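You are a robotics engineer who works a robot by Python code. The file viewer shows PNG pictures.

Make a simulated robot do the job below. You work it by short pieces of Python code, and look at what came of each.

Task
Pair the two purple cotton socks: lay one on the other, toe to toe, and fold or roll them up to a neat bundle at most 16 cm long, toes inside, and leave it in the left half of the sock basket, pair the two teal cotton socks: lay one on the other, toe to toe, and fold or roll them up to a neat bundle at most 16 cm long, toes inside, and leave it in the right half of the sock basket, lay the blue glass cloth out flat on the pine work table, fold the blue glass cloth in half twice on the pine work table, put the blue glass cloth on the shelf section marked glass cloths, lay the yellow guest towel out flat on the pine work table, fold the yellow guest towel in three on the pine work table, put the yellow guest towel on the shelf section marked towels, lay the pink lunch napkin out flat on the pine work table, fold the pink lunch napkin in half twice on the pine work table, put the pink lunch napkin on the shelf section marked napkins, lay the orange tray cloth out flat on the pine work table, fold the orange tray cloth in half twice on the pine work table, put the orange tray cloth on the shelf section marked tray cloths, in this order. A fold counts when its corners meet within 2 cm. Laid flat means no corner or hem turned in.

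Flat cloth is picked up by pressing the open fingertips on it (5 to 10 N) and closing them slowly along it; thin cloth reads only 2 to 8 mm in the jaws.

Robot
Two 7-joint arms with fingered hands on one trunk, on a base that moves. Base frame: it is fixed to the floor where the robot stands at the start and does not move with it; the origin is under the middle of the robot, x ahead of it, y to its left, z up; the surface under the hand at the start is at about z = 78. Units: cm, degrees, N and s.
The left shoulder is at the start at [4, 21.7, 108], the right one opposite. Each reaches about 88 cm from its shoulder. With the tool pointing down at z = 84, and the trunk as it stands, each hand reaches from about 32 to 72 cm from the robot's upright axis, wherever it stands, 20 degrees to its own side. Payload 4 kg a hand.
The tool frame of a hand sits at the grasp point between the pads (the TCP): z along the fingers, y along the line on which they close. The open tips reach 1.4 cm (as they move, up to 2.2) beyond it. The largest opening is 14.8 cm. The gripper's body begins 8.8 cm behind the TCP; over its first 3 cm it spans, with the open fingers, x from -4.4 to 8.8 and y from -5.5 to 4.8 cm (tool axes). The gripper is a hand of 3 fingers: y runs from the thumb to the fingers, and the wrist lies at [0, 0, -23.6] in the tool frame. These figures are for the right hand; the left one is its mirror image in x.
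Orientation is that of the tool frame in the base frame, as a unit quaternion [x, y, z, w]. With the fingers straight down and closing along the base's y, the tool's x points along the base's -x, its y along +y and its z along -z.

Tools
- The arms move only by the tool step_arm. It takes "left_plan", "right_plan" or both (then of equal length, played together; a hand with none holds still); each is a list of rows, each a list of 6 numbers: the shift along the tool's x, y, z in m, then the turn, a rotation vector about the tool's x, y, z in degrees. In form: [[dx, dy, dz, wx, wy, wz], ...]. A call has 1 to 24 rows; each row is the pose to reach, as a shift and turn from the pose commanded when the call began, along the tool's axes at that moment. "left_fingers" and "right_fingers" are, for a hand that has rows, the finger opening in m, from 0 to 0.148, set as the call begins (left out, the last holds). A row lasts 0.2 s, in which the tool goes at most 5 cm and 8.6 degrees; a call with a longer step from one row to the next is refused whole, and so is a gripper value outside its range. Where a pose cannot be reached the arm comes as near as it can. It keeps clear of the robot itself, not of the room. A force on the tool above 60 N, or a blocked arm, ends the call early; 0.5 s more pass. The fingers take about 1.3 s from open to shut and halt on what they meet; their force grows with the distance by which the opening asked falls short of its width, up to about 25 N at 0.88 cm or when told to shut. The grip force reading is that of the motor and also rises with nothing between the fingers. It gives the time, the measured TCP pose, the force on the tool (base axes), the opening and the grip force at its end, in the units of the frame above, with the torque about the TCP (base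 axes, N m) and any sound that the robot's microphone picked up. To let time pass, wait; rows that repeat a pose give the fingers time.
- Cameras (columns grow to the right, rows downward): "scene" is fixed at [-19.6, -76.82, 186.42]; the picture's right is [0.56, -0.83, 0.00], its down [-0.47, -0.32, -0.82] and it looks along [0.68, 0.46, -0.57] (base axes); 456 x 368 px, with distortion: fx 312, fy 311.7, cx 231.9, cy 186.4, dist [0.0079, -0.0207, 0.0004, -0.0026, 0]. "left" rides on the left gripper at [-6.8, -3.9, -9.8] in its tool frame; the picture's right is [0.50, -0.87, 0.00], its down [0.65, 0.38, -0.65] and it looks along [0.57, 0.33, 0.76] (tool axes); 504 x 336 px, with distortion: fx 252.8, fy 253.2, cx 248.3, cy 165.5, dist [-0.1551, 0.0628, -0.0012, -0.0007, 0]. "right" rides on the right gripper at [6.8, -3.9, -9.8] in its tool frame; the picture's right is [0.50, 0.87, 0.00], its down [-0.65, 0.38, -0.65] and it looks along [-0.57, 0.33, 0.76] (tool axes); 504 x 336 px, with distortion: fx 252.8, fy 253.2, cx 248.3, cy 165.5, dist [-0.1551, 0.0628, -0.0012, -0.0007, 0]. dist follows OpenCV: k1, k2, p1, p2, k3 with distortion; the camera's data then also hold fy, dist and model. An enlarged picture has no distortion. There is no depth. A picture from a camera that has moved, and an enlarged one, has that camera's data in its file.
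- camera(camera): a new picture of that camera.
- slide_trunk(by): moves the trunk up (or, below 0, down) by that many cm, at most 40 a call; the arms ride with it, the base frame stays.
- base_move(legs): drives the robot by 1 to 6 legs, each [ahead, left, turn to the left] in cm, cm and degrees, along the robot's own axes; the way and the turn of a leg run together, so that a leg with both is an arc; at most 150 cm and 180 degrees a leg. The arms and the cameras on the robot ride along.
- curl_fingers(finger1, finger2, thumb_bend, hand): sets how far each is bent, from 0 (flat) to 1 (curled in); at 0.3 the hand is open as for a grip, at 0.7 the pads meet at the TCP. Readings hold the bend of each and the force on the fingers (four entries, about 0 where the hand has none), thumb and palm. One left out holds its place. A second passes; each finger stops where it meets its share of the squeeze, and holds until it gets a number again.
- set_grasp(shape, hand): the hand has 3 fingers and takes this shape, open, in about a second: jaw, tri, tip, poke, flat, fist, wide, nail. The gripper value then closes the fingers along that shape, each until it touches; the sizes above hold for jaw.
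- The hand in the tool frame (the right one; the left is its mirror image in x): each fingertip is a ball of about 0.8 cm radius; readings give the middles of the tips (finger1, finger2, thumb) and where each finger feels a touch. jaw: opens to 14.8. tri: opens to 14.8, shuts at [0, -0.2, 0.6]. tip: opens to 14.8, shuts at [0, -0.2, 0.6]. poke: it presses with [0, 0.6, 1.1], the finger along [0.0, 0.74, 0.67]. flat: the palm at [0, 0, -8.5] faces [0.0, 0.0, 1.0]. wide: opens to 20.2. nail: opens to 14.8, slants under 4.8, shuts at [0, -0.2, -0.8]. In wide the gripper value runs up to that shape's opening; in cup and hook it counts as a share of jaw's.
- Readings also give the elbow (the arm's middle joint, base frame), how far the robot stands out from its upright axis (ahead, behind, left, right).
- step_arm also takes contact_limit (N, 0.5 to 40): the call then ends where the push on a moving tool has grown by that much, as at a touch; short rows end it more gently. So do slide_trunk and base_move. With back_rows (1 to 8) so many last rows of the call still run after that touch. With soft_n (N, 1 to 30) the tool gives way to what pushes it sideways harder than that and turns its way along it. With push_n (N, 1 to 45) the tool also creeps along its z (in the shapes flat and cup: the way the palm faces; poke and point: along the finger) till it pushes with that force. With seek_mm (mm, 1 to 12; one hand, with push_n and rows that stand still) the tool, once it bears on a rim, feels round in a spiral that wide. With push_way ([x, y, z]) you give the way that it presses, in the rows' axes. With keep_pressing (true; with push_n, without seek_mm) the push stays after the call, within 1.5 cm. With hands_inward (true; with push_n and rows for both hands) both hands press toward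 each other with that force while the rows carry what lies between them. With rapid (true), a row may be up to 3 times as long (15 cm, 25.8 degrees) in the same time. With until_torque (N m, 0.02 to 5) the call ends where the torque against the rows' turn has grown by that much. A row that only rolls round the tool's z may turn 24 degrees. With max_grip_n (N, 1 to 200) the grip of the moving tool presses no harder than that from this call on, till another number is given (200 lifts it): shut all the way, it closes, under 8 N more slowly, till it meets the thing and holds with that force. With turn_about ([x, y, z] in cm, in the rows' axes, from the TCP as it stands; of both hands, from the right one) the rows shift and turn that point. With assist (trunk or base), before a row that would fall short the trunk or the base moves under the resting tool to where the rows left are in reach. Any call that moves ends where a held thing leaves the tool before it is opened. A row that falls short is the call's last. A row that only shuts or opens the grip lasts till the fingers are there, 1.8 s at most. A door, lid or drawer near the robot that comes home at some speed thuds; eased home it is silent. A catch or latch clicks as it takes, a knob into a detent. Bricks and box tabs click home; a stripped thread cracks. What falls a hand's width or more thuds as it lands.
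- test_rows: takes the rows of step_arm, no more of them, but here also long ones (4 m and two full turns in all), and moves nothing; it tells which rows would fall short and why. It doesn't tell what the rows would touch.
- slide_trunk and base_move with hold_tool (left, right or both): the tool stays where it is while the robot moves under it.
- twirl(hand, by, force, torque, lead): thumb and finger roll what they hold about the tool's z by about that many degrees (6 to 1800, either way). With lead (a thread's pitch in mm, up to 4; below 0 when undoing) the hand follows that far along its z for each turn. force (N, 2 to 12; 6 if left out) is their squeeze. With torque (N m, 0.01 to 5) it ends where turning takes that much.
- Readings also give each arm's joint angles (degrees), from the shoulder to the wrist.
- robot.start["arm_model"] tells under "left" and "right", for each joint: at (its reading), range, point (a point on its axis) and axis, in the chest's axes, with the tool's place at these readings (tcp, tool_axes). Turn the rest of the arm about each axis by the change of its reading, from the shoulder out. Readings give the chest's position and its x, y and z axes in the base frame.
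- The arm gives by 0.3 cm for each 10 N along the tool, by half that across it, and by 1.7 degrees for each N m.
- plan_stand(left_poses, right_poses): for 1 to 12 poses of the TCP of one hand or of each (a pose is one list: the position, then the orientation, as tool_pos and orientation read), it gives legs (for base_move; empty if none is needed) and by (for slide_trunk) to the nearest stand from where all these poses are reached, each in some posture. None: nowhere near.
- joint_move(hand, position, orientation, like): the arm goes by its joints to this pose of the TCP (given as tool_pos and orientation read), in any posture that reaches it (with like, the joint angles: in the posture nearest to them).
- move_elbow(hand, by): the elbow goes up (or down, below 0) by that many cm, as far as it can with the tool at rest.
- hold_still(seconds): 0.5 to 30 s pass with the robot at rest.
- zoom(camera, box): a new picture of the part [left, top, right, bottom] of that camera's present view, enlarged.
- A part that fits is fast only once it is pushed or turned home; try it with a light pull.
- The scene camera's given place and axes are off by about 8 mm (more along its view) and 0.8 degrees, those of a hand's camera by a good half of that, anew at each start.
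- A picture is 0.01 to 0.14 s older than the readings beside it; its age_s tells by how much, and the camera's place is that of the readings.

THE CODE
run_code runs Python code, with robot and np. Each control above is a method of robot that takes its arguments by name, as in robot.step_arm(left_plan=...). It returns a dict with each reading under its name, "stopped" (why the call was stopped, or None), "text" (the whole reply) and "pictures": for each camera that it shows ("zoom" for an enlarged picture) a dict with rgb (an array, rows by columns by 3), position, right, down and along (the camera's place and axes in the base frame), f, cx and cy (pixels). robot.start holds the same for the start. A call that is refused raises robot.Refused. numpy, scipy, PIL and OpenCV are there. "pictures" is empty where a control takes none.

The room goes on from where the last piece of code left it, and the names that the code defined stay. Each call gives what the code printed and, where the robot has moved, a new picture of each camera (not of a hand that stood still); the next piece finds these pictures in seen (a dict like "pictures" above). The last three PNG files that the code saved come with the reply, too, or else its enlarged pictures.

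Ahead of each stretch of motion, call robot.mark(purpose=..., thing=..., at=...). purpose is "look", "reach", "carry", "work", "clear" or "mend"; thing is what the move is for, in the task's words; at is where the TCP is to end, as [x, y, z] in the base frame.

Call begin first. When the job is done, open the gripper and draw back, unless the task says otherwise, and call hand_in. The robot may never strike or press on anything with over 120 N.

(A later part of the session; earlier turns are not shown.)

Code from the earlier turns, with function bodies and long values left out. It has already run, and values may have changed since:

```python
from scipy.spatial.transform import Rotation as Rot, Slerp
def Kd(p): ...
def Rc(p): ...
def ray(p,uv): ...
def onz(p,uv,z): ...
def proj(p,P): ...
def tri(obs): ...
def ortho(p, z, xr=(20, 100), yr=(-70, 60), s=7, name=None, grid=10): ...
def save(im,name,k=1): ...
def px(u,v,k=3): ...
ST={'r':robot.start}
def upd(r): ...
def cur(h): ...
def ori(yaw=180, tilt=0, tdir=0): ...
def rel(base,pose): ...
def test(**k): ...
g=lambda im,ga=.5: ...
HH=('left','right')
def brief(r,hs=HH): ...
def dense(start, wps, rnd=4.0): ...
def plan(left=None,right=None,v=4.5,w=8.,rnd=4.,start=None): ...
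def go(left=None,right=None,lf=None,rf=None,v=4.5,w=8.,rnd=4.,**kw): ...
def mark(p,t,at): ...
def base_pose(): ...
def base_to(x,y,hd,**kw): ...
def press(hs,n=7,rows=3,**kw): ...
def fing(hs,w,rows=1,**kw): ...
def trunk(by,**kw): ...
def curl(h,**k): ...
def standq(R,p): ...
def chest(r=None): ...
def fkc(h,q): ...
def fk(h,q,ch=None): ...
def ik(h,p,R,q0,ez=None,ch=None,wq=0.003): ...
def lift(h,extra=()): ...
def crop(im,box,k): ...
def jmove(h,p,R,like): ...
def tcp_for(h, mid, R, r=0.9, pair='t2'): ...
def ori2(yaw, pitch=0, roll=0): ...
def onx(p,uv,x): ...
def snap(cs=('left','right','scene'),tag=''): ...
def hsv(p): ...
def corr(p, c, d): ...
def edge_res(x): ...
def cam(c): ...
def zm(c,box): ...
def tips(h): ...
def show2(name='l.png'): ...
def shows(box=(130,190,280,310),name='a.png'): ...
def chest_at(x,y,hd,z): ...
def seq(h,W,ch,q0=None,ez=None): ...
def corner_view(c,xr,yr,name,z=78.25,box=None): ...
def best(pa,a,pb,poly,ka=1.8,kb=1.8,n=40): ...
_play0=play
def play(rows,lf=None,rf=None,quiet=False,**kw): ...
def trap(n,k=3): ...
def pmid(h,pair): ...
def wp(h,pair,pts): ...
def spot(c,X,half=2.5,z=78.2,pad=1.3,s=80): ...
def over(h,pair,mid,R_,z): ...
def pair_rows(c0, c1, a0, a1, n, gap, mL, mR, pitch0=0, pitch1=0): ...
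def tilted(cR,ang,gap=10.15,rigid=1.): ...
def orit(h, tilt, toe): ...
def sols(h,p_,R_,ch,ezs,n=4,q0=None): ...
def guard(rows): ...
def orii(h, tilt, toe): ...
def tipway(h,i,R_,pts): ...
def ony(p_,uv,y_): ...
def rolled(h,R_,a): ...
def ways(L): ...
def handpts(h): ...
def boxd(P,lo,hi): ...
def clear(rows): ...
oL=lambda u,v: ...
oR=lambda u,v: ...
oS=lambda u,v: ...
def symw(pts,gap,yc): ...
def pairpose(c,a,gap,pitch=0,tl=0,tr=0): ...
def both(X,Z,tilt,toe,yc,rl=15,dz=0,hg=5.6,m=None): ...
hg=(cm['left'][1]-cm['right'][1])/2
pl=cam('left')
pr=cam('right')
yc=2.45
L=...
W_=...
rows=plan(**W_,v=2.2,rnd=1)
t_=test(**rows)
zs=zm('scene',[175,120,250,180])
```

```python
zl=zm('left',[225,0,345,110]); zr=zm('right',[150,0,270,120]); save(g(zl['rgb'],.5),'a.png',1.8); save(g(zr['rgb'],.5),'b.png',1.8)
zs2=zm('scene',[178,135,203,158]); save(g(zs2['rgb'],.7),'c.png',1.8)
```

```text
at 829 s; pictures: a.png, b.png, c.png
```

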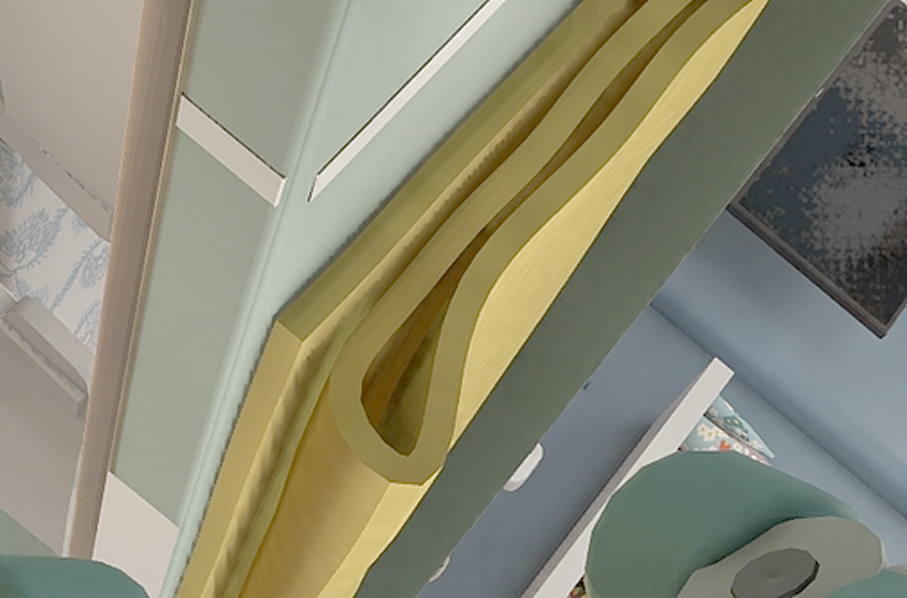

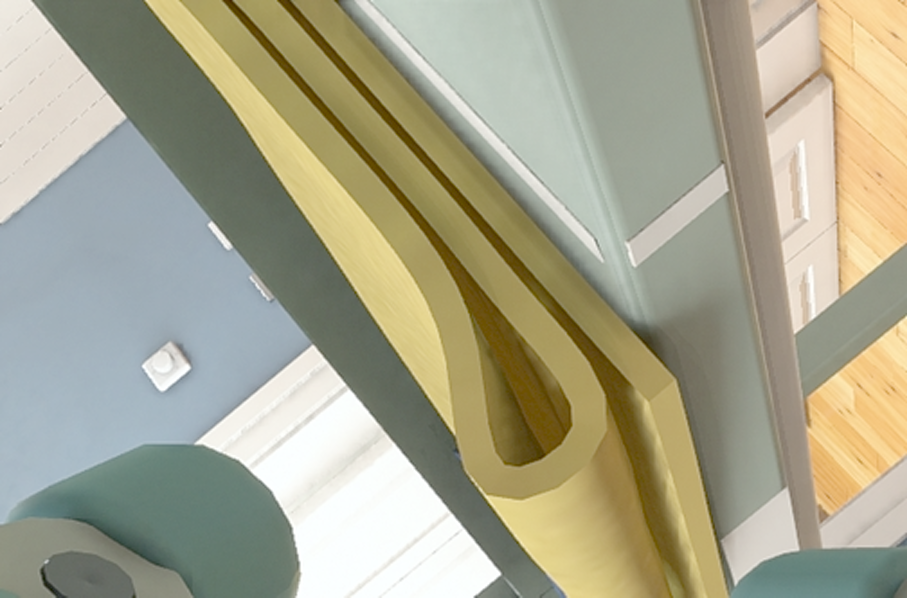

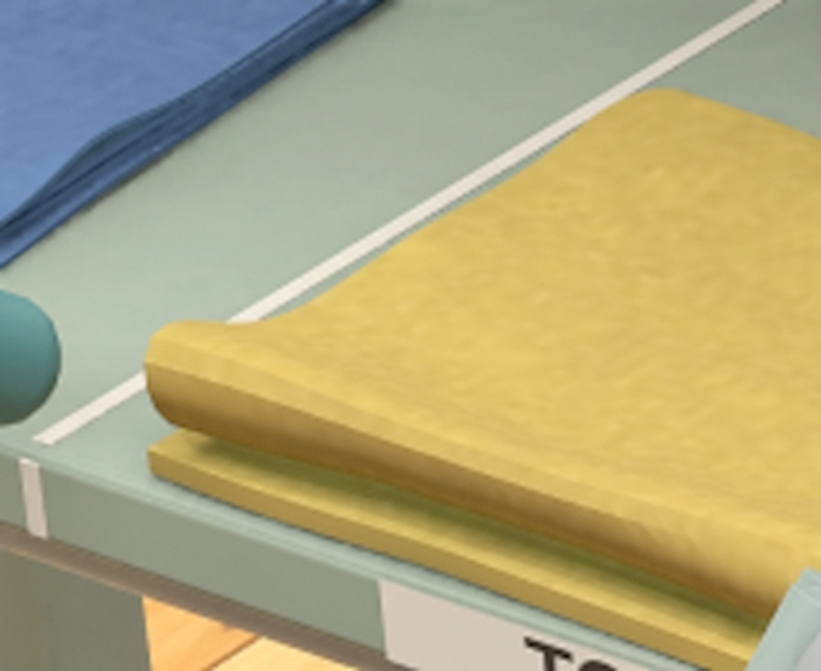

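```python
Cl,e=tri([(zl,px(289,331,1.8)),(zs2,px(150,462,1.8))]); print('C left',Cl.round(2),e)
for uv in [(345,395),(370,450),(400,466),(430,452)]: print('loop L',ony(zl,[px(*uv,1.8)],Cl[1]-.2).round(2))
Cr=onz(zr,[px(662,392,1.8)],Cl[2])[0]; print('C right',Cr.round(2))
for uv in [(588,410),(565,455),(520,480),(485,468)]: print('loop R',ony(zr,[px(*uv,1.8)],Cr[1]-.1).round(2))
print('shelf edge',onz(zl,[px(285,190,1.8)],116.9).round(2),onz(zr,[px(628,250,1.8)],116.9).round(2))
print('far fold',onz(zs,[px(268,205,1.8),px(737,366,1.8)],118.2).round(1))
```

```text
C left [ 73.51  14.4  117.3 ] [0.14487062010500693, 0.14487062010498886]
loop L [ 73.54  14.2  118.46]
loop L [ 73.14  14.2  119.16]
loop L [ 73.24  14.2  119.59]
loop L [ 73.69  14.2  119.77]
C right [ 71.8   -9.79 117.3 ]
loop R [ 72.2   -9.89 118.14]
loop R [ 71.91  -9.89 118.72]
loop R [ 72.04  -9.89 119.34]
loop R [ 72.49  -9.89 119.58]
shelf edge [[ 73.33  16.62 116.9 ]] [[ 72.47 -11.39 116.9 ]]
far fold [[ 86.8  14.2 118.2]
 [ 85.1 -11.5 118.2]]
at 829 s; pictures: none, as the robot has not moved
```

```python
Rp=ori(180+15,63,15); tl=np.array([[6.1,3.5,.65],[-6.1,3.5,.65]]); off=Rp.apply(tl.mean(0))
P0=np.array([79.6,2.2,119.3])-off
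Wr=[(np.array([67,-7,126.]),Slerp([0,1],Rot.concatenate([cur('right')[1],Rp]))(.45)),(P0+[-5,-1,4],Rp),(P0+[0,0,1.5],Rp),(P0+[0,0,.3],Rp)]
Wl=[(np.array([60,24,121.]),Slerp([0,1],Rot.concatenate([cur('left')[1],ori2(150,15,0)]))(.45)),(np.array([54,24,122.]),ori2(150,15,0))]
rows=plan(left=Wl,right=Wr,v=3.5,rnd=2.5); clear(rows); t_=test(**rows)
if 'every row' in t_['text']:
    mark('reach','yellow guest towel',P0); r=_play0(rows,rf=12.4,lf=6); print(tips('right').round(2))
```

```text
right shelf [4.8, 5.9, 7.1, 7.7, 7.2, 7.0, 6.5, 5.7, 5.0, 4.1, 3.5, 3.0, 2.6, 2.4]
every row is in reach
left fingertips at the last pose, as now bent (base frame): [[54.1, 26.2, 121.3], [49.6, 21.3, 120.1], [57.9, 21.7, 122.3]]
right fingertips at the last pose, as now bent (base frame): [[81.1, 0.9, 122.0], [78.6, 7.0, 120.5], [82.9, 3.3, 126.8]]
L p [53.89, 23.93, 121.99] F [0.5, 1.2, 0.1] w 5.99 g 0.1 q [99, 43, -80, 110, -133, 120, -5] el [34, 48, 138]
R p [80.59, 2.7, 123.23] F [-0.2, 0.2, 0.1] w 12.25 g 0.0 q [86, 16, -81, 75, -163, 63, 41] el [43, -25, 131]
[[ 81.13  -3.47 119.89]
 [ 77.99   8.23 119.85]
 [ 84.14   3.67 129.26]]
at 834 s; pictures: scene, right, left
```

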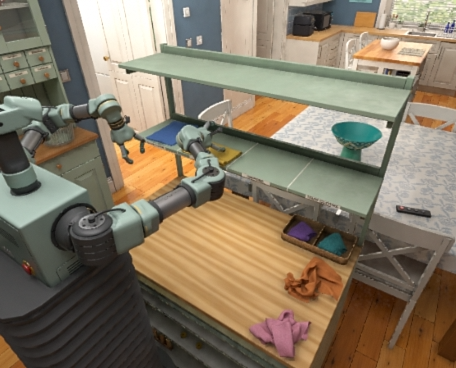

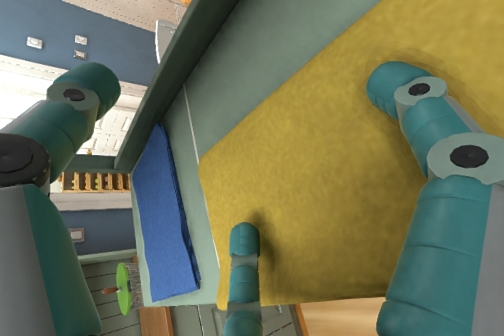

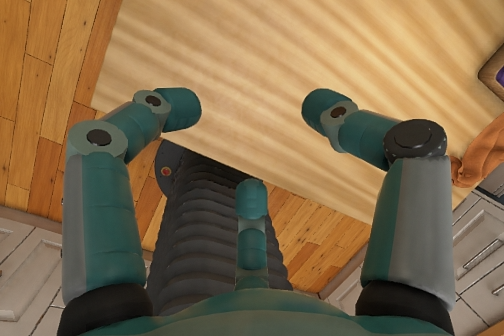

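```python
p_,R_=cur('right'); dw=R_.inv().apply([0,0,-1.]).tolist()
mark('work','yellow guest towel',p_+[5.5,0,-1])
r=_play0({'right':[(p_+[0,0,-.6],R_),(p_+[0,0,-.95],R_)]})
r=press('right',4,rows=5,push_way=dw); print(tips('right').round(2))
p_,R_=cur('right'); m_=np.array(ST['r']['right_fingertips'])[:2].mean(0); c_=p_+R_.apply(m_)
rw=[]
for s in trap(9,2):
    Rs=Rot.from_euler('z',3.5*s,degrees=True)*R_; rw.append((c_+[5.5*s,0,0]-Rs.apply(m_),Rs))
r=_play0({'right':rw},push_n=4,push_way=dw); print(tips('right').round(2))
p_,R_=cur('right')
rows=plan(right=[(p_+[-.2,0,1.5],R_),(p_+[-4,-1,4],R_),(np.array([67,-9,127.]),ori2(200,42,20)),(np.array([54,-16,122.]),ori2(210,15,0))],v=4.3,rnd=2.5); clear(rows); t_=test(**rows)
if 'every row' in t_['text']:
    mark('clear','yellow guest towel',[54,-16,122]); r=_play0(rows,rf=None)
zs=zm('scene',[140,110,260,185]); save(g(zs['rgb'],.8),'a.png',1.8)
```

```text
R p [80.44, 2.66, 122.21] F [0.3, 0.3, 2.0] w 12.23 g 0.0 q [85, 16, -81, 75, -164, 63, 42] el [43, -25, 131]
R p [80.34, 2.7, 122.24] F [1.7, -0.2, 4.2] w 12.45 g 0.0 q [85, 16, -81, 75, -164, 63, 42] el [43, -25, 131]
[[ 80.96  -3.35 118.98]
 [ 77.74   8.28 118.81]
 [ 83.88   3.65 128.28]]
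R p [85.84, 2.7, 122.14] F [-1.8, 0.5, 3.7] w 12.4 g 0.1 q [85, 9, -78, 53, -149, 48, 28] el [43, -21, 131]
[[ 86.84  -3.42 118.62]
 [ 82.98   8.02 118.75]
 [ 89.33   3.88 128.17]]
right shelf [2.7, 4.6, 5.0, 5.3, 5.7, 7.0, 9.0, 11.5, 11.7, 12.7, 13.4]
every row is in reach
right fingertips at the last pose, as now bent (base frame): [[54.4, -23.2, 121.3], [48.5, -12.7, 119.7], [60.2, -12.6, 122.9]]
R p [54.21, -16.22, 121.97] F [0.5, 0.3, -0.1] w 12.47 g 0.2 q [109, 43, -94, 110, -121, 106, 4] el [34, -41, 143]
at 842 s; pictures: scene, right, a.png
```

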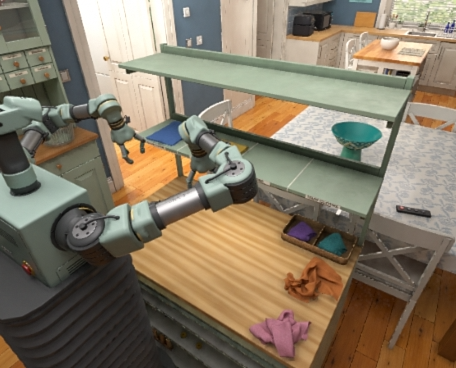

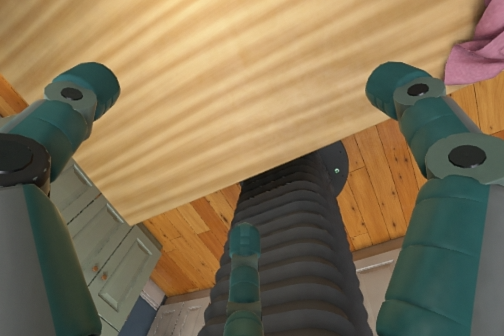

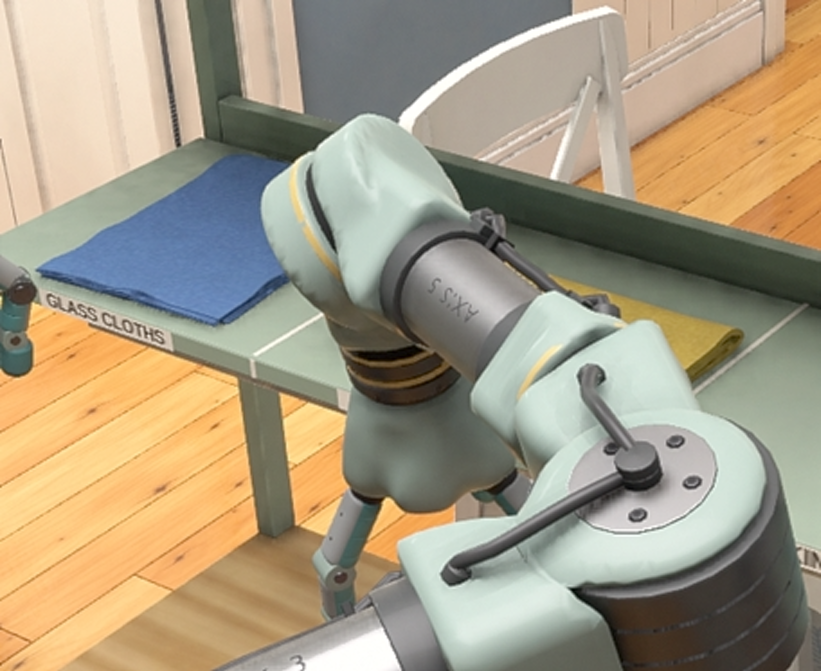

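```python
zs=zm('scene',[242,302,318,364]); save(g(zs['rgb'],.8),'a.png',2)
ortho(zs,78.6,(30,60),(-72,-40),26,'b.png',grid=5)
zs_o=zm('scene',[275,250,350,310]); save(g(zs_o['rgb'],.8),'c.png',2)
```

```text
at 842 s; pictures: a.png, b.png, c.png
```

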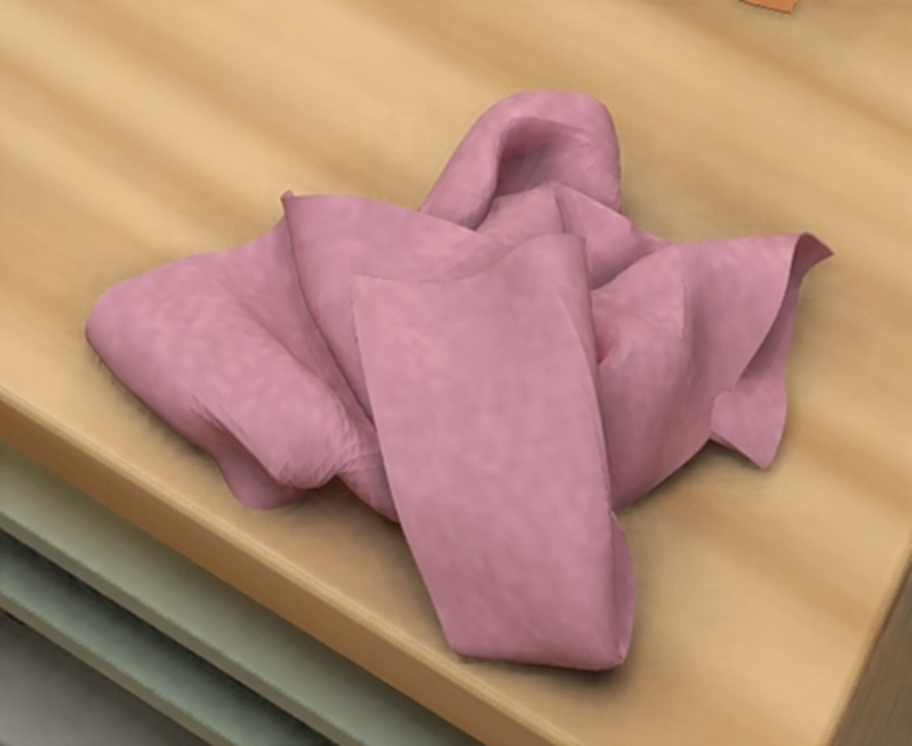

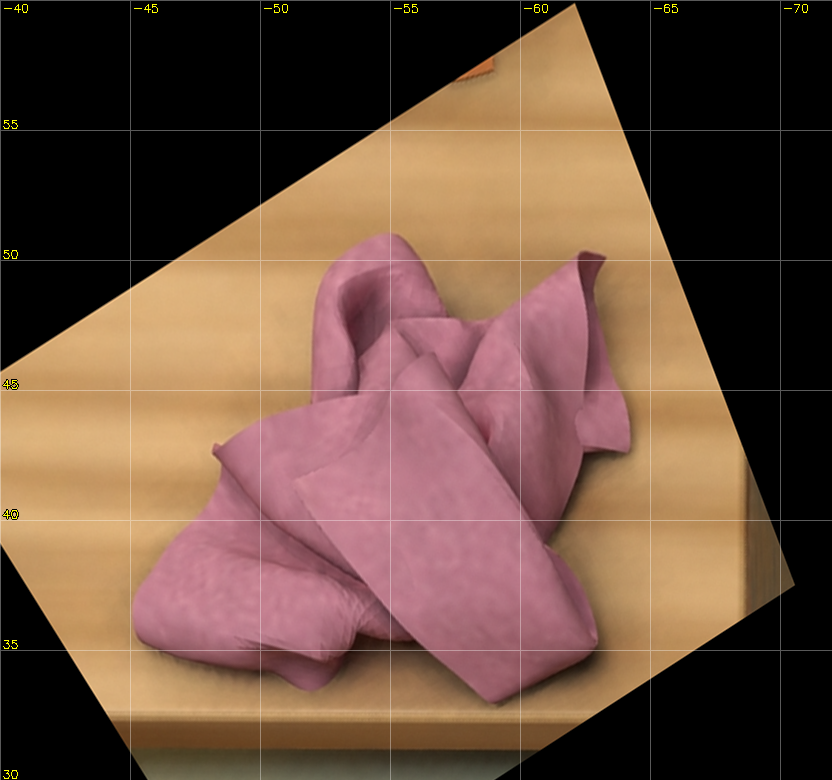

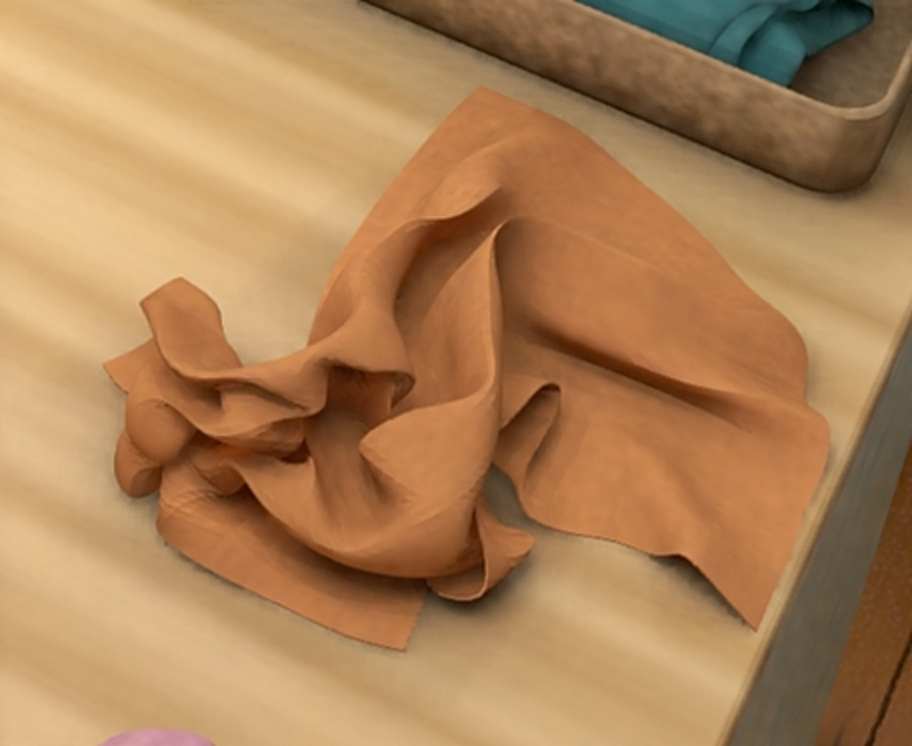

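```python
mark('reach','pink lunch napkin',[54,-57,101])
base_to(2.4,-38,0)
r=trunk(112-ST['r']['chest position'][2]); brief(r)
zs2=zm('scene',[175,120,255,180]); save(g(zs2['rgb'],.8),'a.png',1.8)
```

```text
base [3.01, -39.01, 0.2] None
chest [3.01, -38.52, 112.07] None
L p [54.08, -17.89, 100.85] F [0.3, 0.7, -0.3] w 5.99 g 0.0 q [99, 43, -80, 110, -133, 120, -6] el [35, 6, 117]
R p [53.96, -58.11, 100.74] F [0.1, -0.3, 0.2] w 12.47 g 0.1 q [109, 43, -94, 110, -121, 106, 4] el [34, -82, 122]
at 848 s; pictures: scene, right, left, a.png
```

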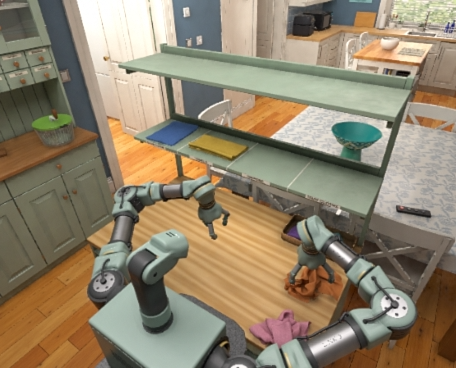

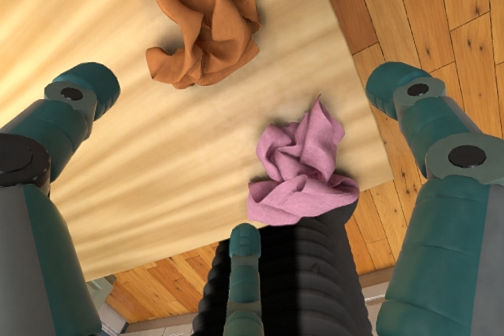

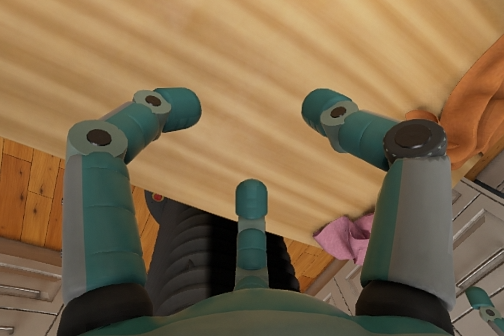

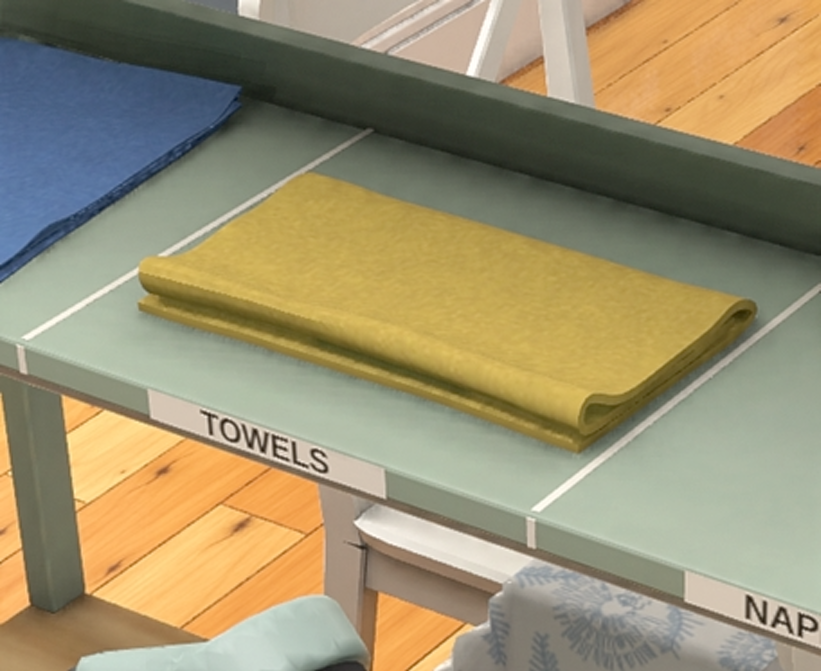

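```python
zr=zm('right',[235,85,375,235]); save(g(zr['rgb'],.8),'a.png',1.8)
zl=zm('left',[300,200,390,275]); save(g(zl['rgb'],.8),'b.png',1.8)
```

```text
at 848 s; pictures: a.png, b.png
```

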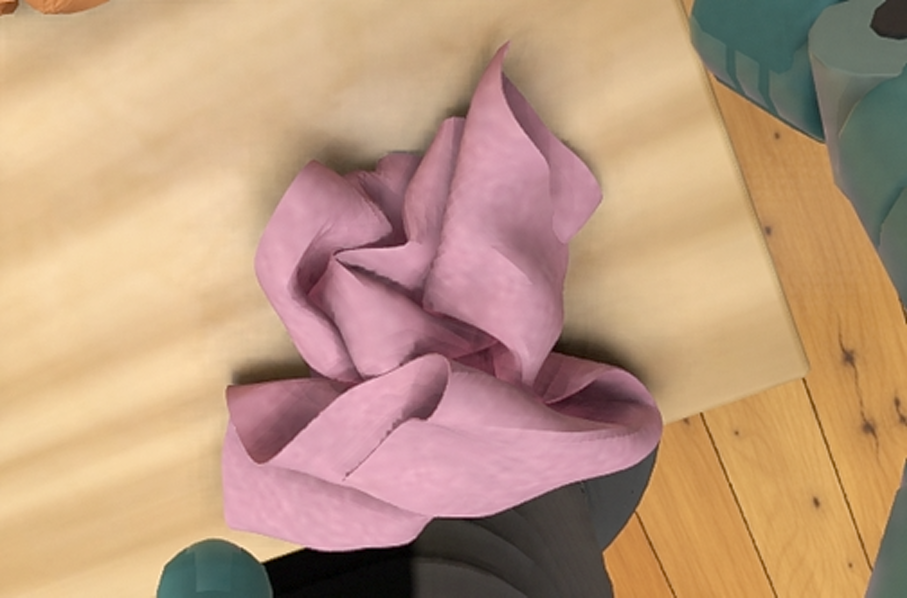

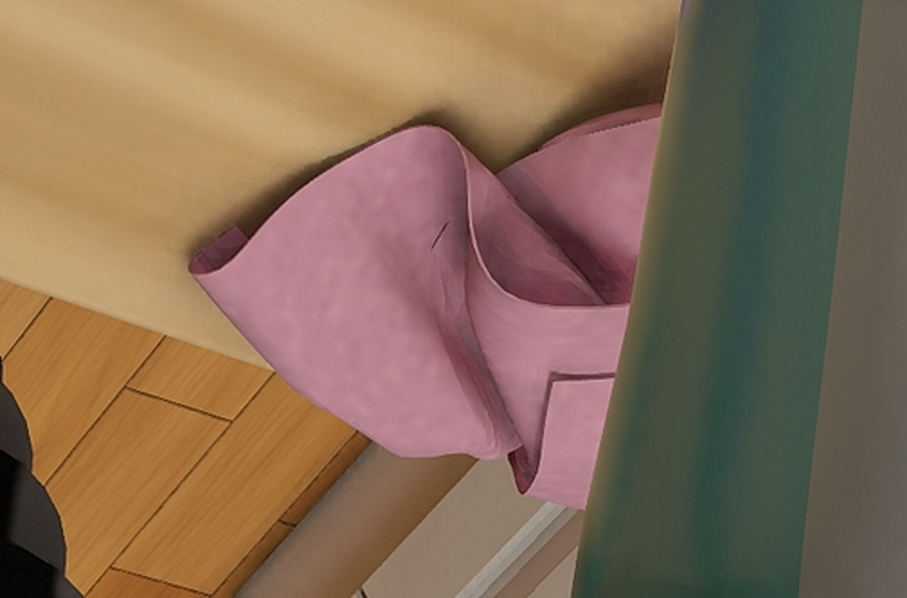

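```python
oL=lambda u,v:(zl,px(u,v,1.8)); oR=lambda u,v:(zr,px(u,v,1.8)); oS=lambda u,v:(zs,px(u,v,2))
for nm,o in (('P top corner',[oL(551,380),oR(345,481),oS(353,277)]),('Q far corner',[oR(510,41),oS(833,253)]),('Q2',[oR(602,198),oS(765,468)]),('hidden corner',[oL(235,227)]),('ridge',[oR(333,257),oS(553,183)]),('loop',[oR(445,358),oS(583,238)])):
    if len(o)>1: X,e=tri(o); print(nm,X.round(2),np.round(e,2))
    else: print(nm,onz(o[0][0],[o[0][1]],78.2).round(1))
for s_ in [(805,235),(790,275),(770,330),(740,380),(715,398)]:
    print('Q edge1',best(zs,s_,zr,[(510,41),(502,60),(503,90),(520,130),(548,165),(552,215),(565,240)],2,1.8))
for s_ in [(815,265),(800,285),(790,340),(787,400),(778,445)]:
    print('Q edge2',best(zs,s_,zr,[(510,41),(503,70),(530,105),(570,150),(602,198)],2,1.8))
for s_ in [(400,280),(435,280),(480,268),(530,242)]:
    print('P edge1',best(zs,s_,zr,[(345,481),(380,447),(410,418),(432,412),(447,380)],2,1.8))
for s_ in [(360,350),(378,440),(400,520),(450,650)]:
    print('P edge2',best(zs,s_,zr,[(345,481),(400,508),(440,519),(500,513),(570,483),(625,470)],2,1.8))
```

```text
P top corner [ 38.94 -52.32  83.15] [0.13 0.12 0.08]
Q far corner [ 49.75 -63.38  79.15] [0.01 0.01]
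Q2 [ 42.92 -64.16  78.13] [0.04 0.04]
hidden corner [[ 37.1 -46.2  78.2]]
ridge [ 46.15 -55.44  80.97] [0.13 0.13]
loop [ 42.79 -57.73  84.53] [0.03 0.03]
Q edge1 (array([ 48.92, -62.62,  80.58]), 0.0, array([503.,  85.]))
Q edge1 (array([ 48.18, -62.59,  79.43]), 0.0, array([506.,  97.]))
Q edge1 (array([ 46.95, -62.6 ,  78.21]), 0.0, array([516., 120.]))
Q edge1 (array([ 44.28, -62.62,  79.4 ]), 0.0, array([551., 197.]))
Q edge1 (array([ 42.92, -62.4 ,  80.17]), 0.08, array([565., 240.]))
Q edge2 (array([ 47.23, -63.43,  82.04]), 0.0, array([556., 134.]))
Q edge2 (array([ 48.75, -62.84,  78.31]), 0.02, array([503.,  70.]))
Q edge2 (array([ 47.4 , -63.15,  77.53]), 0.0, array([523.,  96.]))
Q edge2 (array([ 47.95, -63.33,  73.53]), 0.0, array([507.,  54.]))
Q edge2 (array([ 47.55, -63.44,  71.66]), 0.0, array([507.,  52.]))
P edge1 (array([ 39.49, -53.58,  83.21]), 0.01, array([371., 456.]))
P edge1 (array([ 39.97, -54.47,  83.33]), 0.0, array([388., 439.]))
P edge1 (array([ 40.72, -55.51,  83.85]), 0.0, array([408., 420.]))
P edge1 (array([ 41.47, -56.64,  85.14]), 0.0, array([432., 412.]))
P edge2 (array([ 36.93, -53.6 ,  83.23]), 0.0, array([402., 509.]))
P edge2 (array([ 35.21, -55.11,  82.51]), 0.0, array([458., 517.]))
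P edge2 (array([ 34.  , -56.47,  81.5 ]), 0.02, array([502., 512.]))
P edge2 (array([ 32.58, -58.92,  79.32]), 0.01, array([568., 484.]))
at 848 s; pictures: none, as the robot has not moved
```

```python
RP=ori(216)
curl('left',finger1=.3,finger2=.53,thumb_bend=.69)
tp=np.array(ST['r']['left_fingertips']); print(RP.apply(tp).round(2))
pP=np.array([38.7,-53.1,85.5])-RP.apply(tp[2])
Wl=[(np.array([42,-47,93.]),ori(200)),(pP+[0,0,1.5],RP),(pP,RP)]
Wr=[(np.array([55,-66,99.]),ori2(215,8,15))]
rows=plan(left=Wl,right=Wr,v=4,rnd=3); t_=test(**rows)
if 'every row' in t_['text']:
    mark('reach','pink lunch napkin',pP+[0,0,-2]); r=play(rows); print(tips('left').round(2))
```

```text
left bend [0.32, 0.53, 0.69] tips [[-6.8, 3.84, 0.64], [3.43, 1.98, 0.64], [-0.01, -0.98, 0.67]] w 6.81 g 0.0 ff [0.0, 0.0, 0.0, 0.0, 0.0, 0.0] F [-0.3, 0.3, 0.2] None
[[-7.1   3.24 -0.64]
 [ 0.41 -3.94 -0.64]
 [ 0.79  0.58 -0.67]]
every row is in reach
left fingertips at the last pose, as now bent (base frame): [[30.7, -50.4, 85.6], [38.3, -57.6, 85.7], [38.7, -53.1, 85.7]]
right fingertips at the last pose, as now bent (base frame): [[55.9, -72.6, 96.8], [48.7, -63.0, 98.4], [60.6, -62.0, 100.4]]
L p [37.91, -53.57, 86.2] F [-0.3, 0.9, -0.1] w 7.18 g 0.1 q [79, -10, -83, 96, -143, 124, 97] el [41, -26, 106]
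R p [55.05, -66.07, 99.19] F [-0.1, -0.1, 0.0] w 12.47 g 0.1 q [103, 56, -91, 98, -106, 99, -24] el [29, -88, 117]
[[ 30.41 -50.23  85.57]
 [ 38.32 -57.51  85.57]
 [ 38.7  -52.99  85.53]]
at 854 s; pictures: scene, right, left
```

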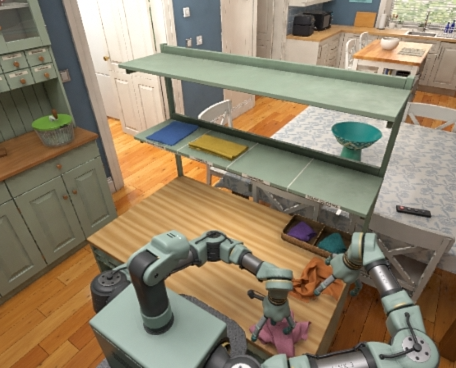

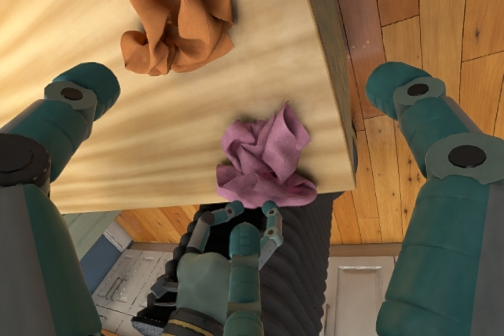

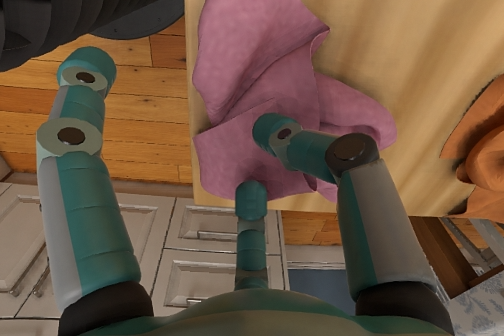

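```python
zl2=zm('left',[185,60,335,210]); save(g(zl2['rgb'],.7),'a.png',1.8)
zr2=zm('right',[210,150,320,225]); save(g(zr2['rgb'],.7),'b.png',1.8)
print(proj(zl2,[[38.94,-52.32,83.15],[38.7,-53,83.2],[38.3,-57.5,83.3]]).round(0)*1.8)
```

```text
[[477.  171. ]
 [455.4 212.4]
 [401.4 432. ]]
at 854 s; pictures: a.png, b.png
```

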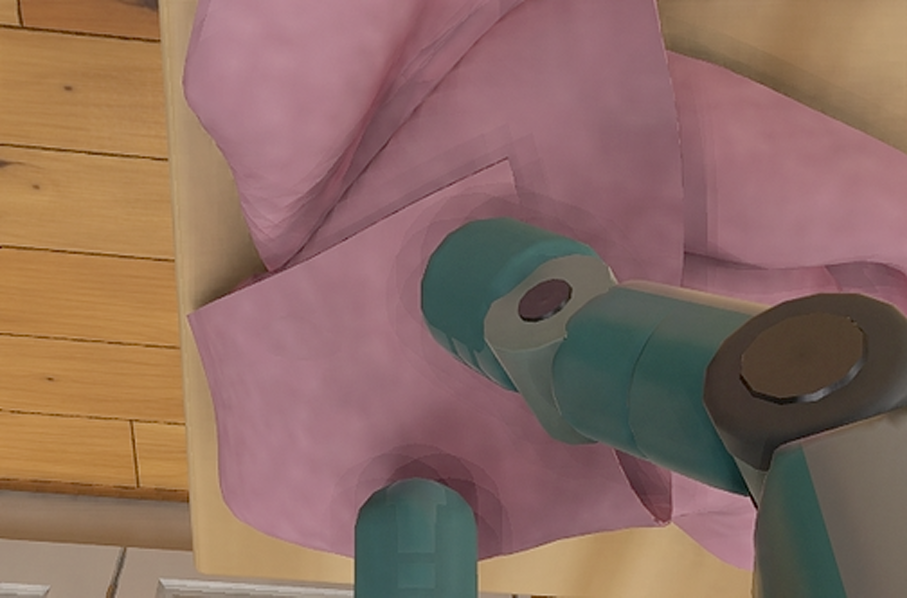

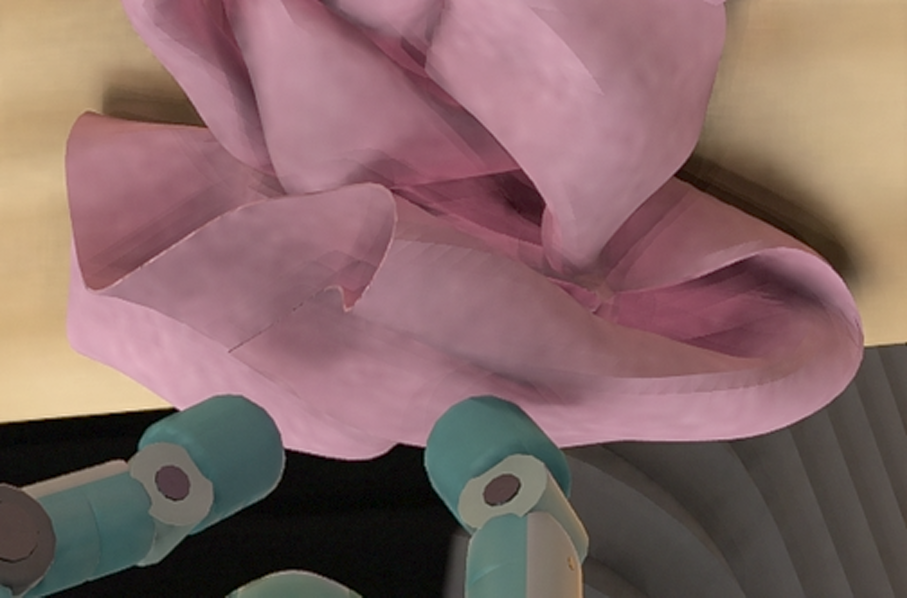

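```python
P,e=tri([(zl2,px(508,158,1.8)),(zr2,px(230,352,1.8)),(zs,px(353,277,2))]); print(P.round(2),np.round(e,2))
P2=onz(zl2,[px(508,158,1.8)],P[2])[0]; print(P2.round(2))
tp=np.array(ST['r']['left_fingertips']); R_=cur('left')[1]
tgt=np.array([P2[0]-.3,P2[1]-.9,83.35])
r=play({'left':[(tgt+[0,0,c]-R_.apply(tp[2]),R_) for c in (1.2,.5,.1,0)]}); print(tips('left').round(2))
zl2=zm('left',[185,60,335,210]); save(g(zl2['rgb'],.7),'a.png',1.8)
zr2=zm('right',[210,150,320,225]); save(g(zr2['rgb'],.7),'b.png',1.8)
```

```text
[ 39.12 -52.21  83.03] [0.27 0.16 0.2 ]
[ 39.37 -52.11  83.03]
L p [38.26, -53.78, 84.27] F [0.3, 0.5, 0.1] w 7.18 g 0.2 q [79, -10, -86, 95, -141, 119, 99] el [41, -26, 105]
[[ 30.76 -50.44  83.69]
 [ 38.66 -57.72  83.62]
 [ 39.05 -53.2   83.6 ]]
at 856 s; pictures: scene, left, a.png, b.png
```

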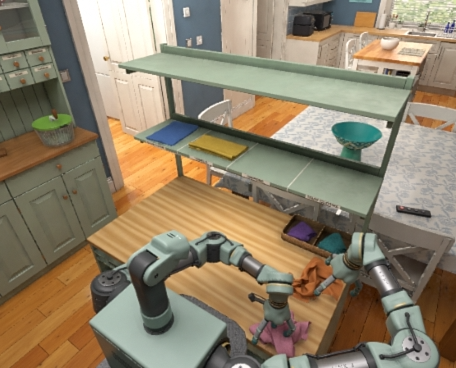

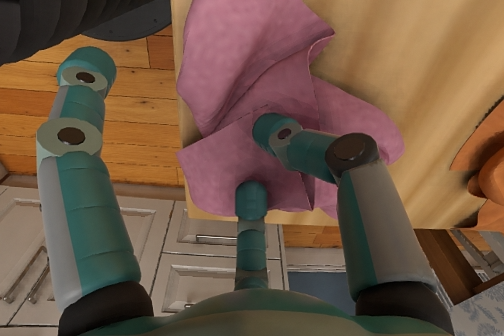

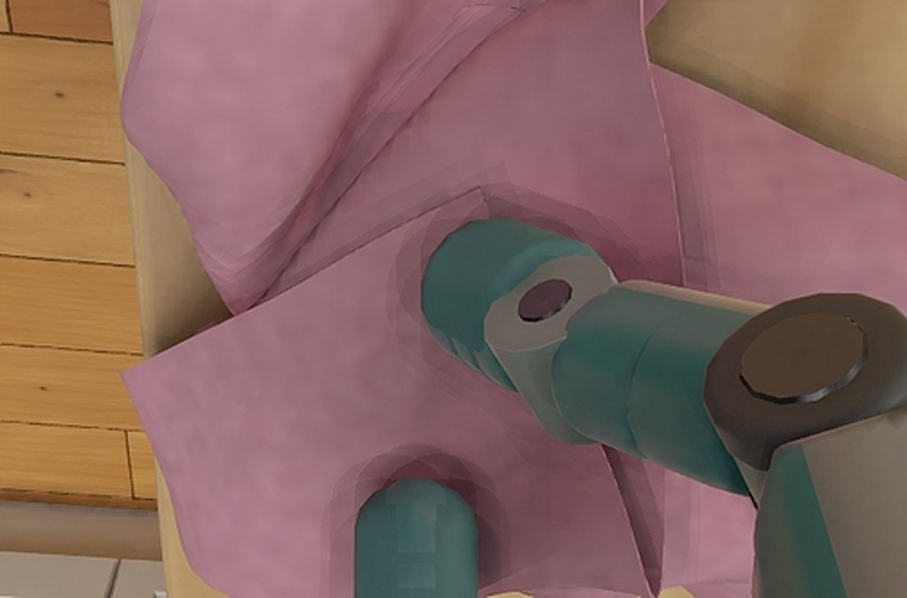

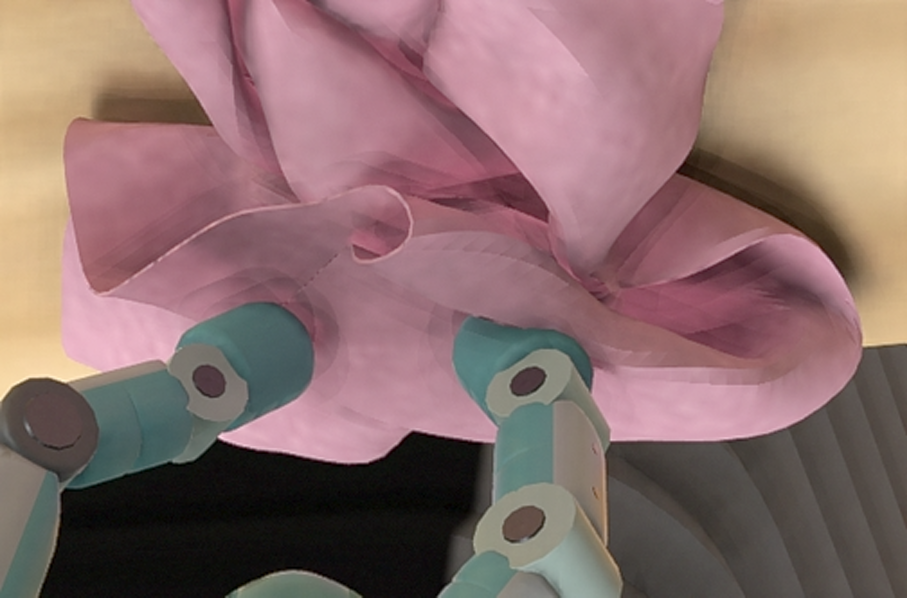

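```python
p_,R_=cur('left'); r=play({'left':[(p_+[0,0,-.45],R_)]})
curl('left',finger2=.745,thumb_bend=.745)
zl2=zm('left',[185,60,335,210]); save(g(zl2['rgb'],.7),'a.png',1.8)
zr2=zm('right',[210,150,320,225]); save(g(zr2['rgb'],.7),'b.png',1.8)
```

```text
L p [38.08, -53.61, 83.73] F [0.5, -0.2, 0.3] w 7.18 g 0.1 q [78, -10, -87, 95, -142, 118, 99] el [41, -26, 105]
left bend [0.3, 0.67, 0.74] tips [[-7.1, 4.12, 0.58], [1.16, 0.68, 0.44], [-0.07, -0.13, 0.22]] w 6.76 g 0.0 ff [0.0, 0.1, 0.0, 0.0, 0.0, 0.0] F [-0.1, 0.0, 0.2] None
at 858 s; pictures: scene, left, a.png, b.png
```

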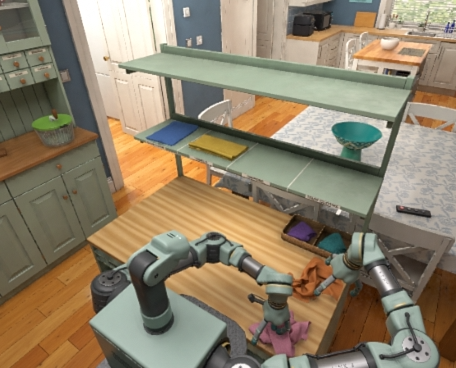

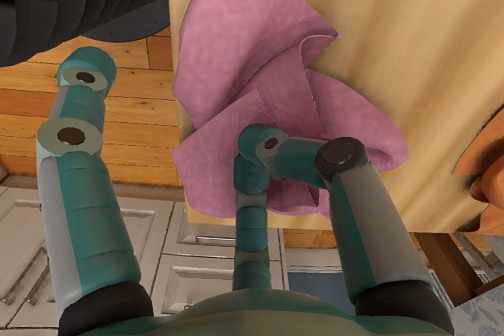

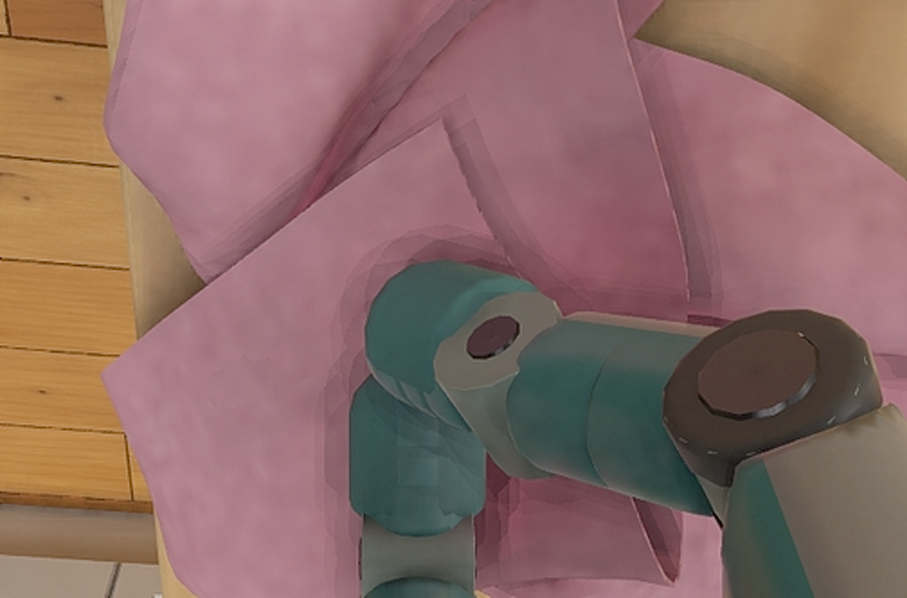

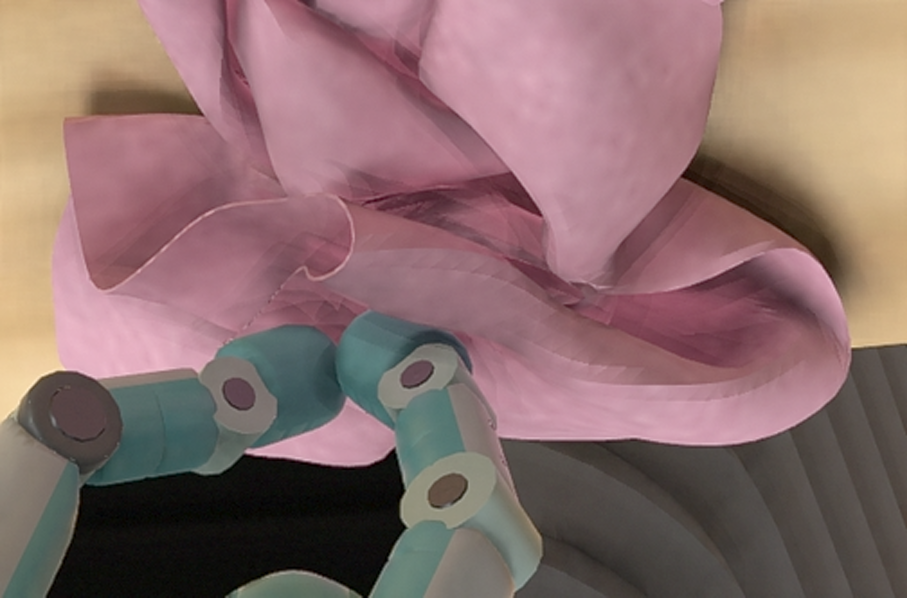

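```python
mark('mend','pink lunch napkin',cur('left')[0])
curl('left',thumb_bend=.5,finger2=.68); print(tips('left').round(2))
zl2=zm('left',[195,50,345,200]); save(g(zl2['rgb'],.7),'a.png',1.8)
zr2=zm('right',[205,155,285,215]); save(g(zr2['rgb'],.7),'b.png',1.8)
zs2=zm('scene',[250,308,295,348]); save(g(zs2['rgb'],.7),'c.png',1.8)
```

```text
left bend [0.3, 0.68, 0.53] tips [[-7.1, 4.12, 0.58], [1.0, 0.57, 0.62], [-0.06, -3.99, 0.56]] w 9.28 g 0.2 ff [0.0, 0.0, 0.0, 0.0, 0.0, 0.0] F [-0.4, 0.2, -0.9] None
[[ 30.57 -50.27  83.13]
 [ 38.19 -54.75  83.09]
 [ 41.27 -51.22  83.16]]
at 859 s; pictures: scene, left, a.png, b.png, c.png
```

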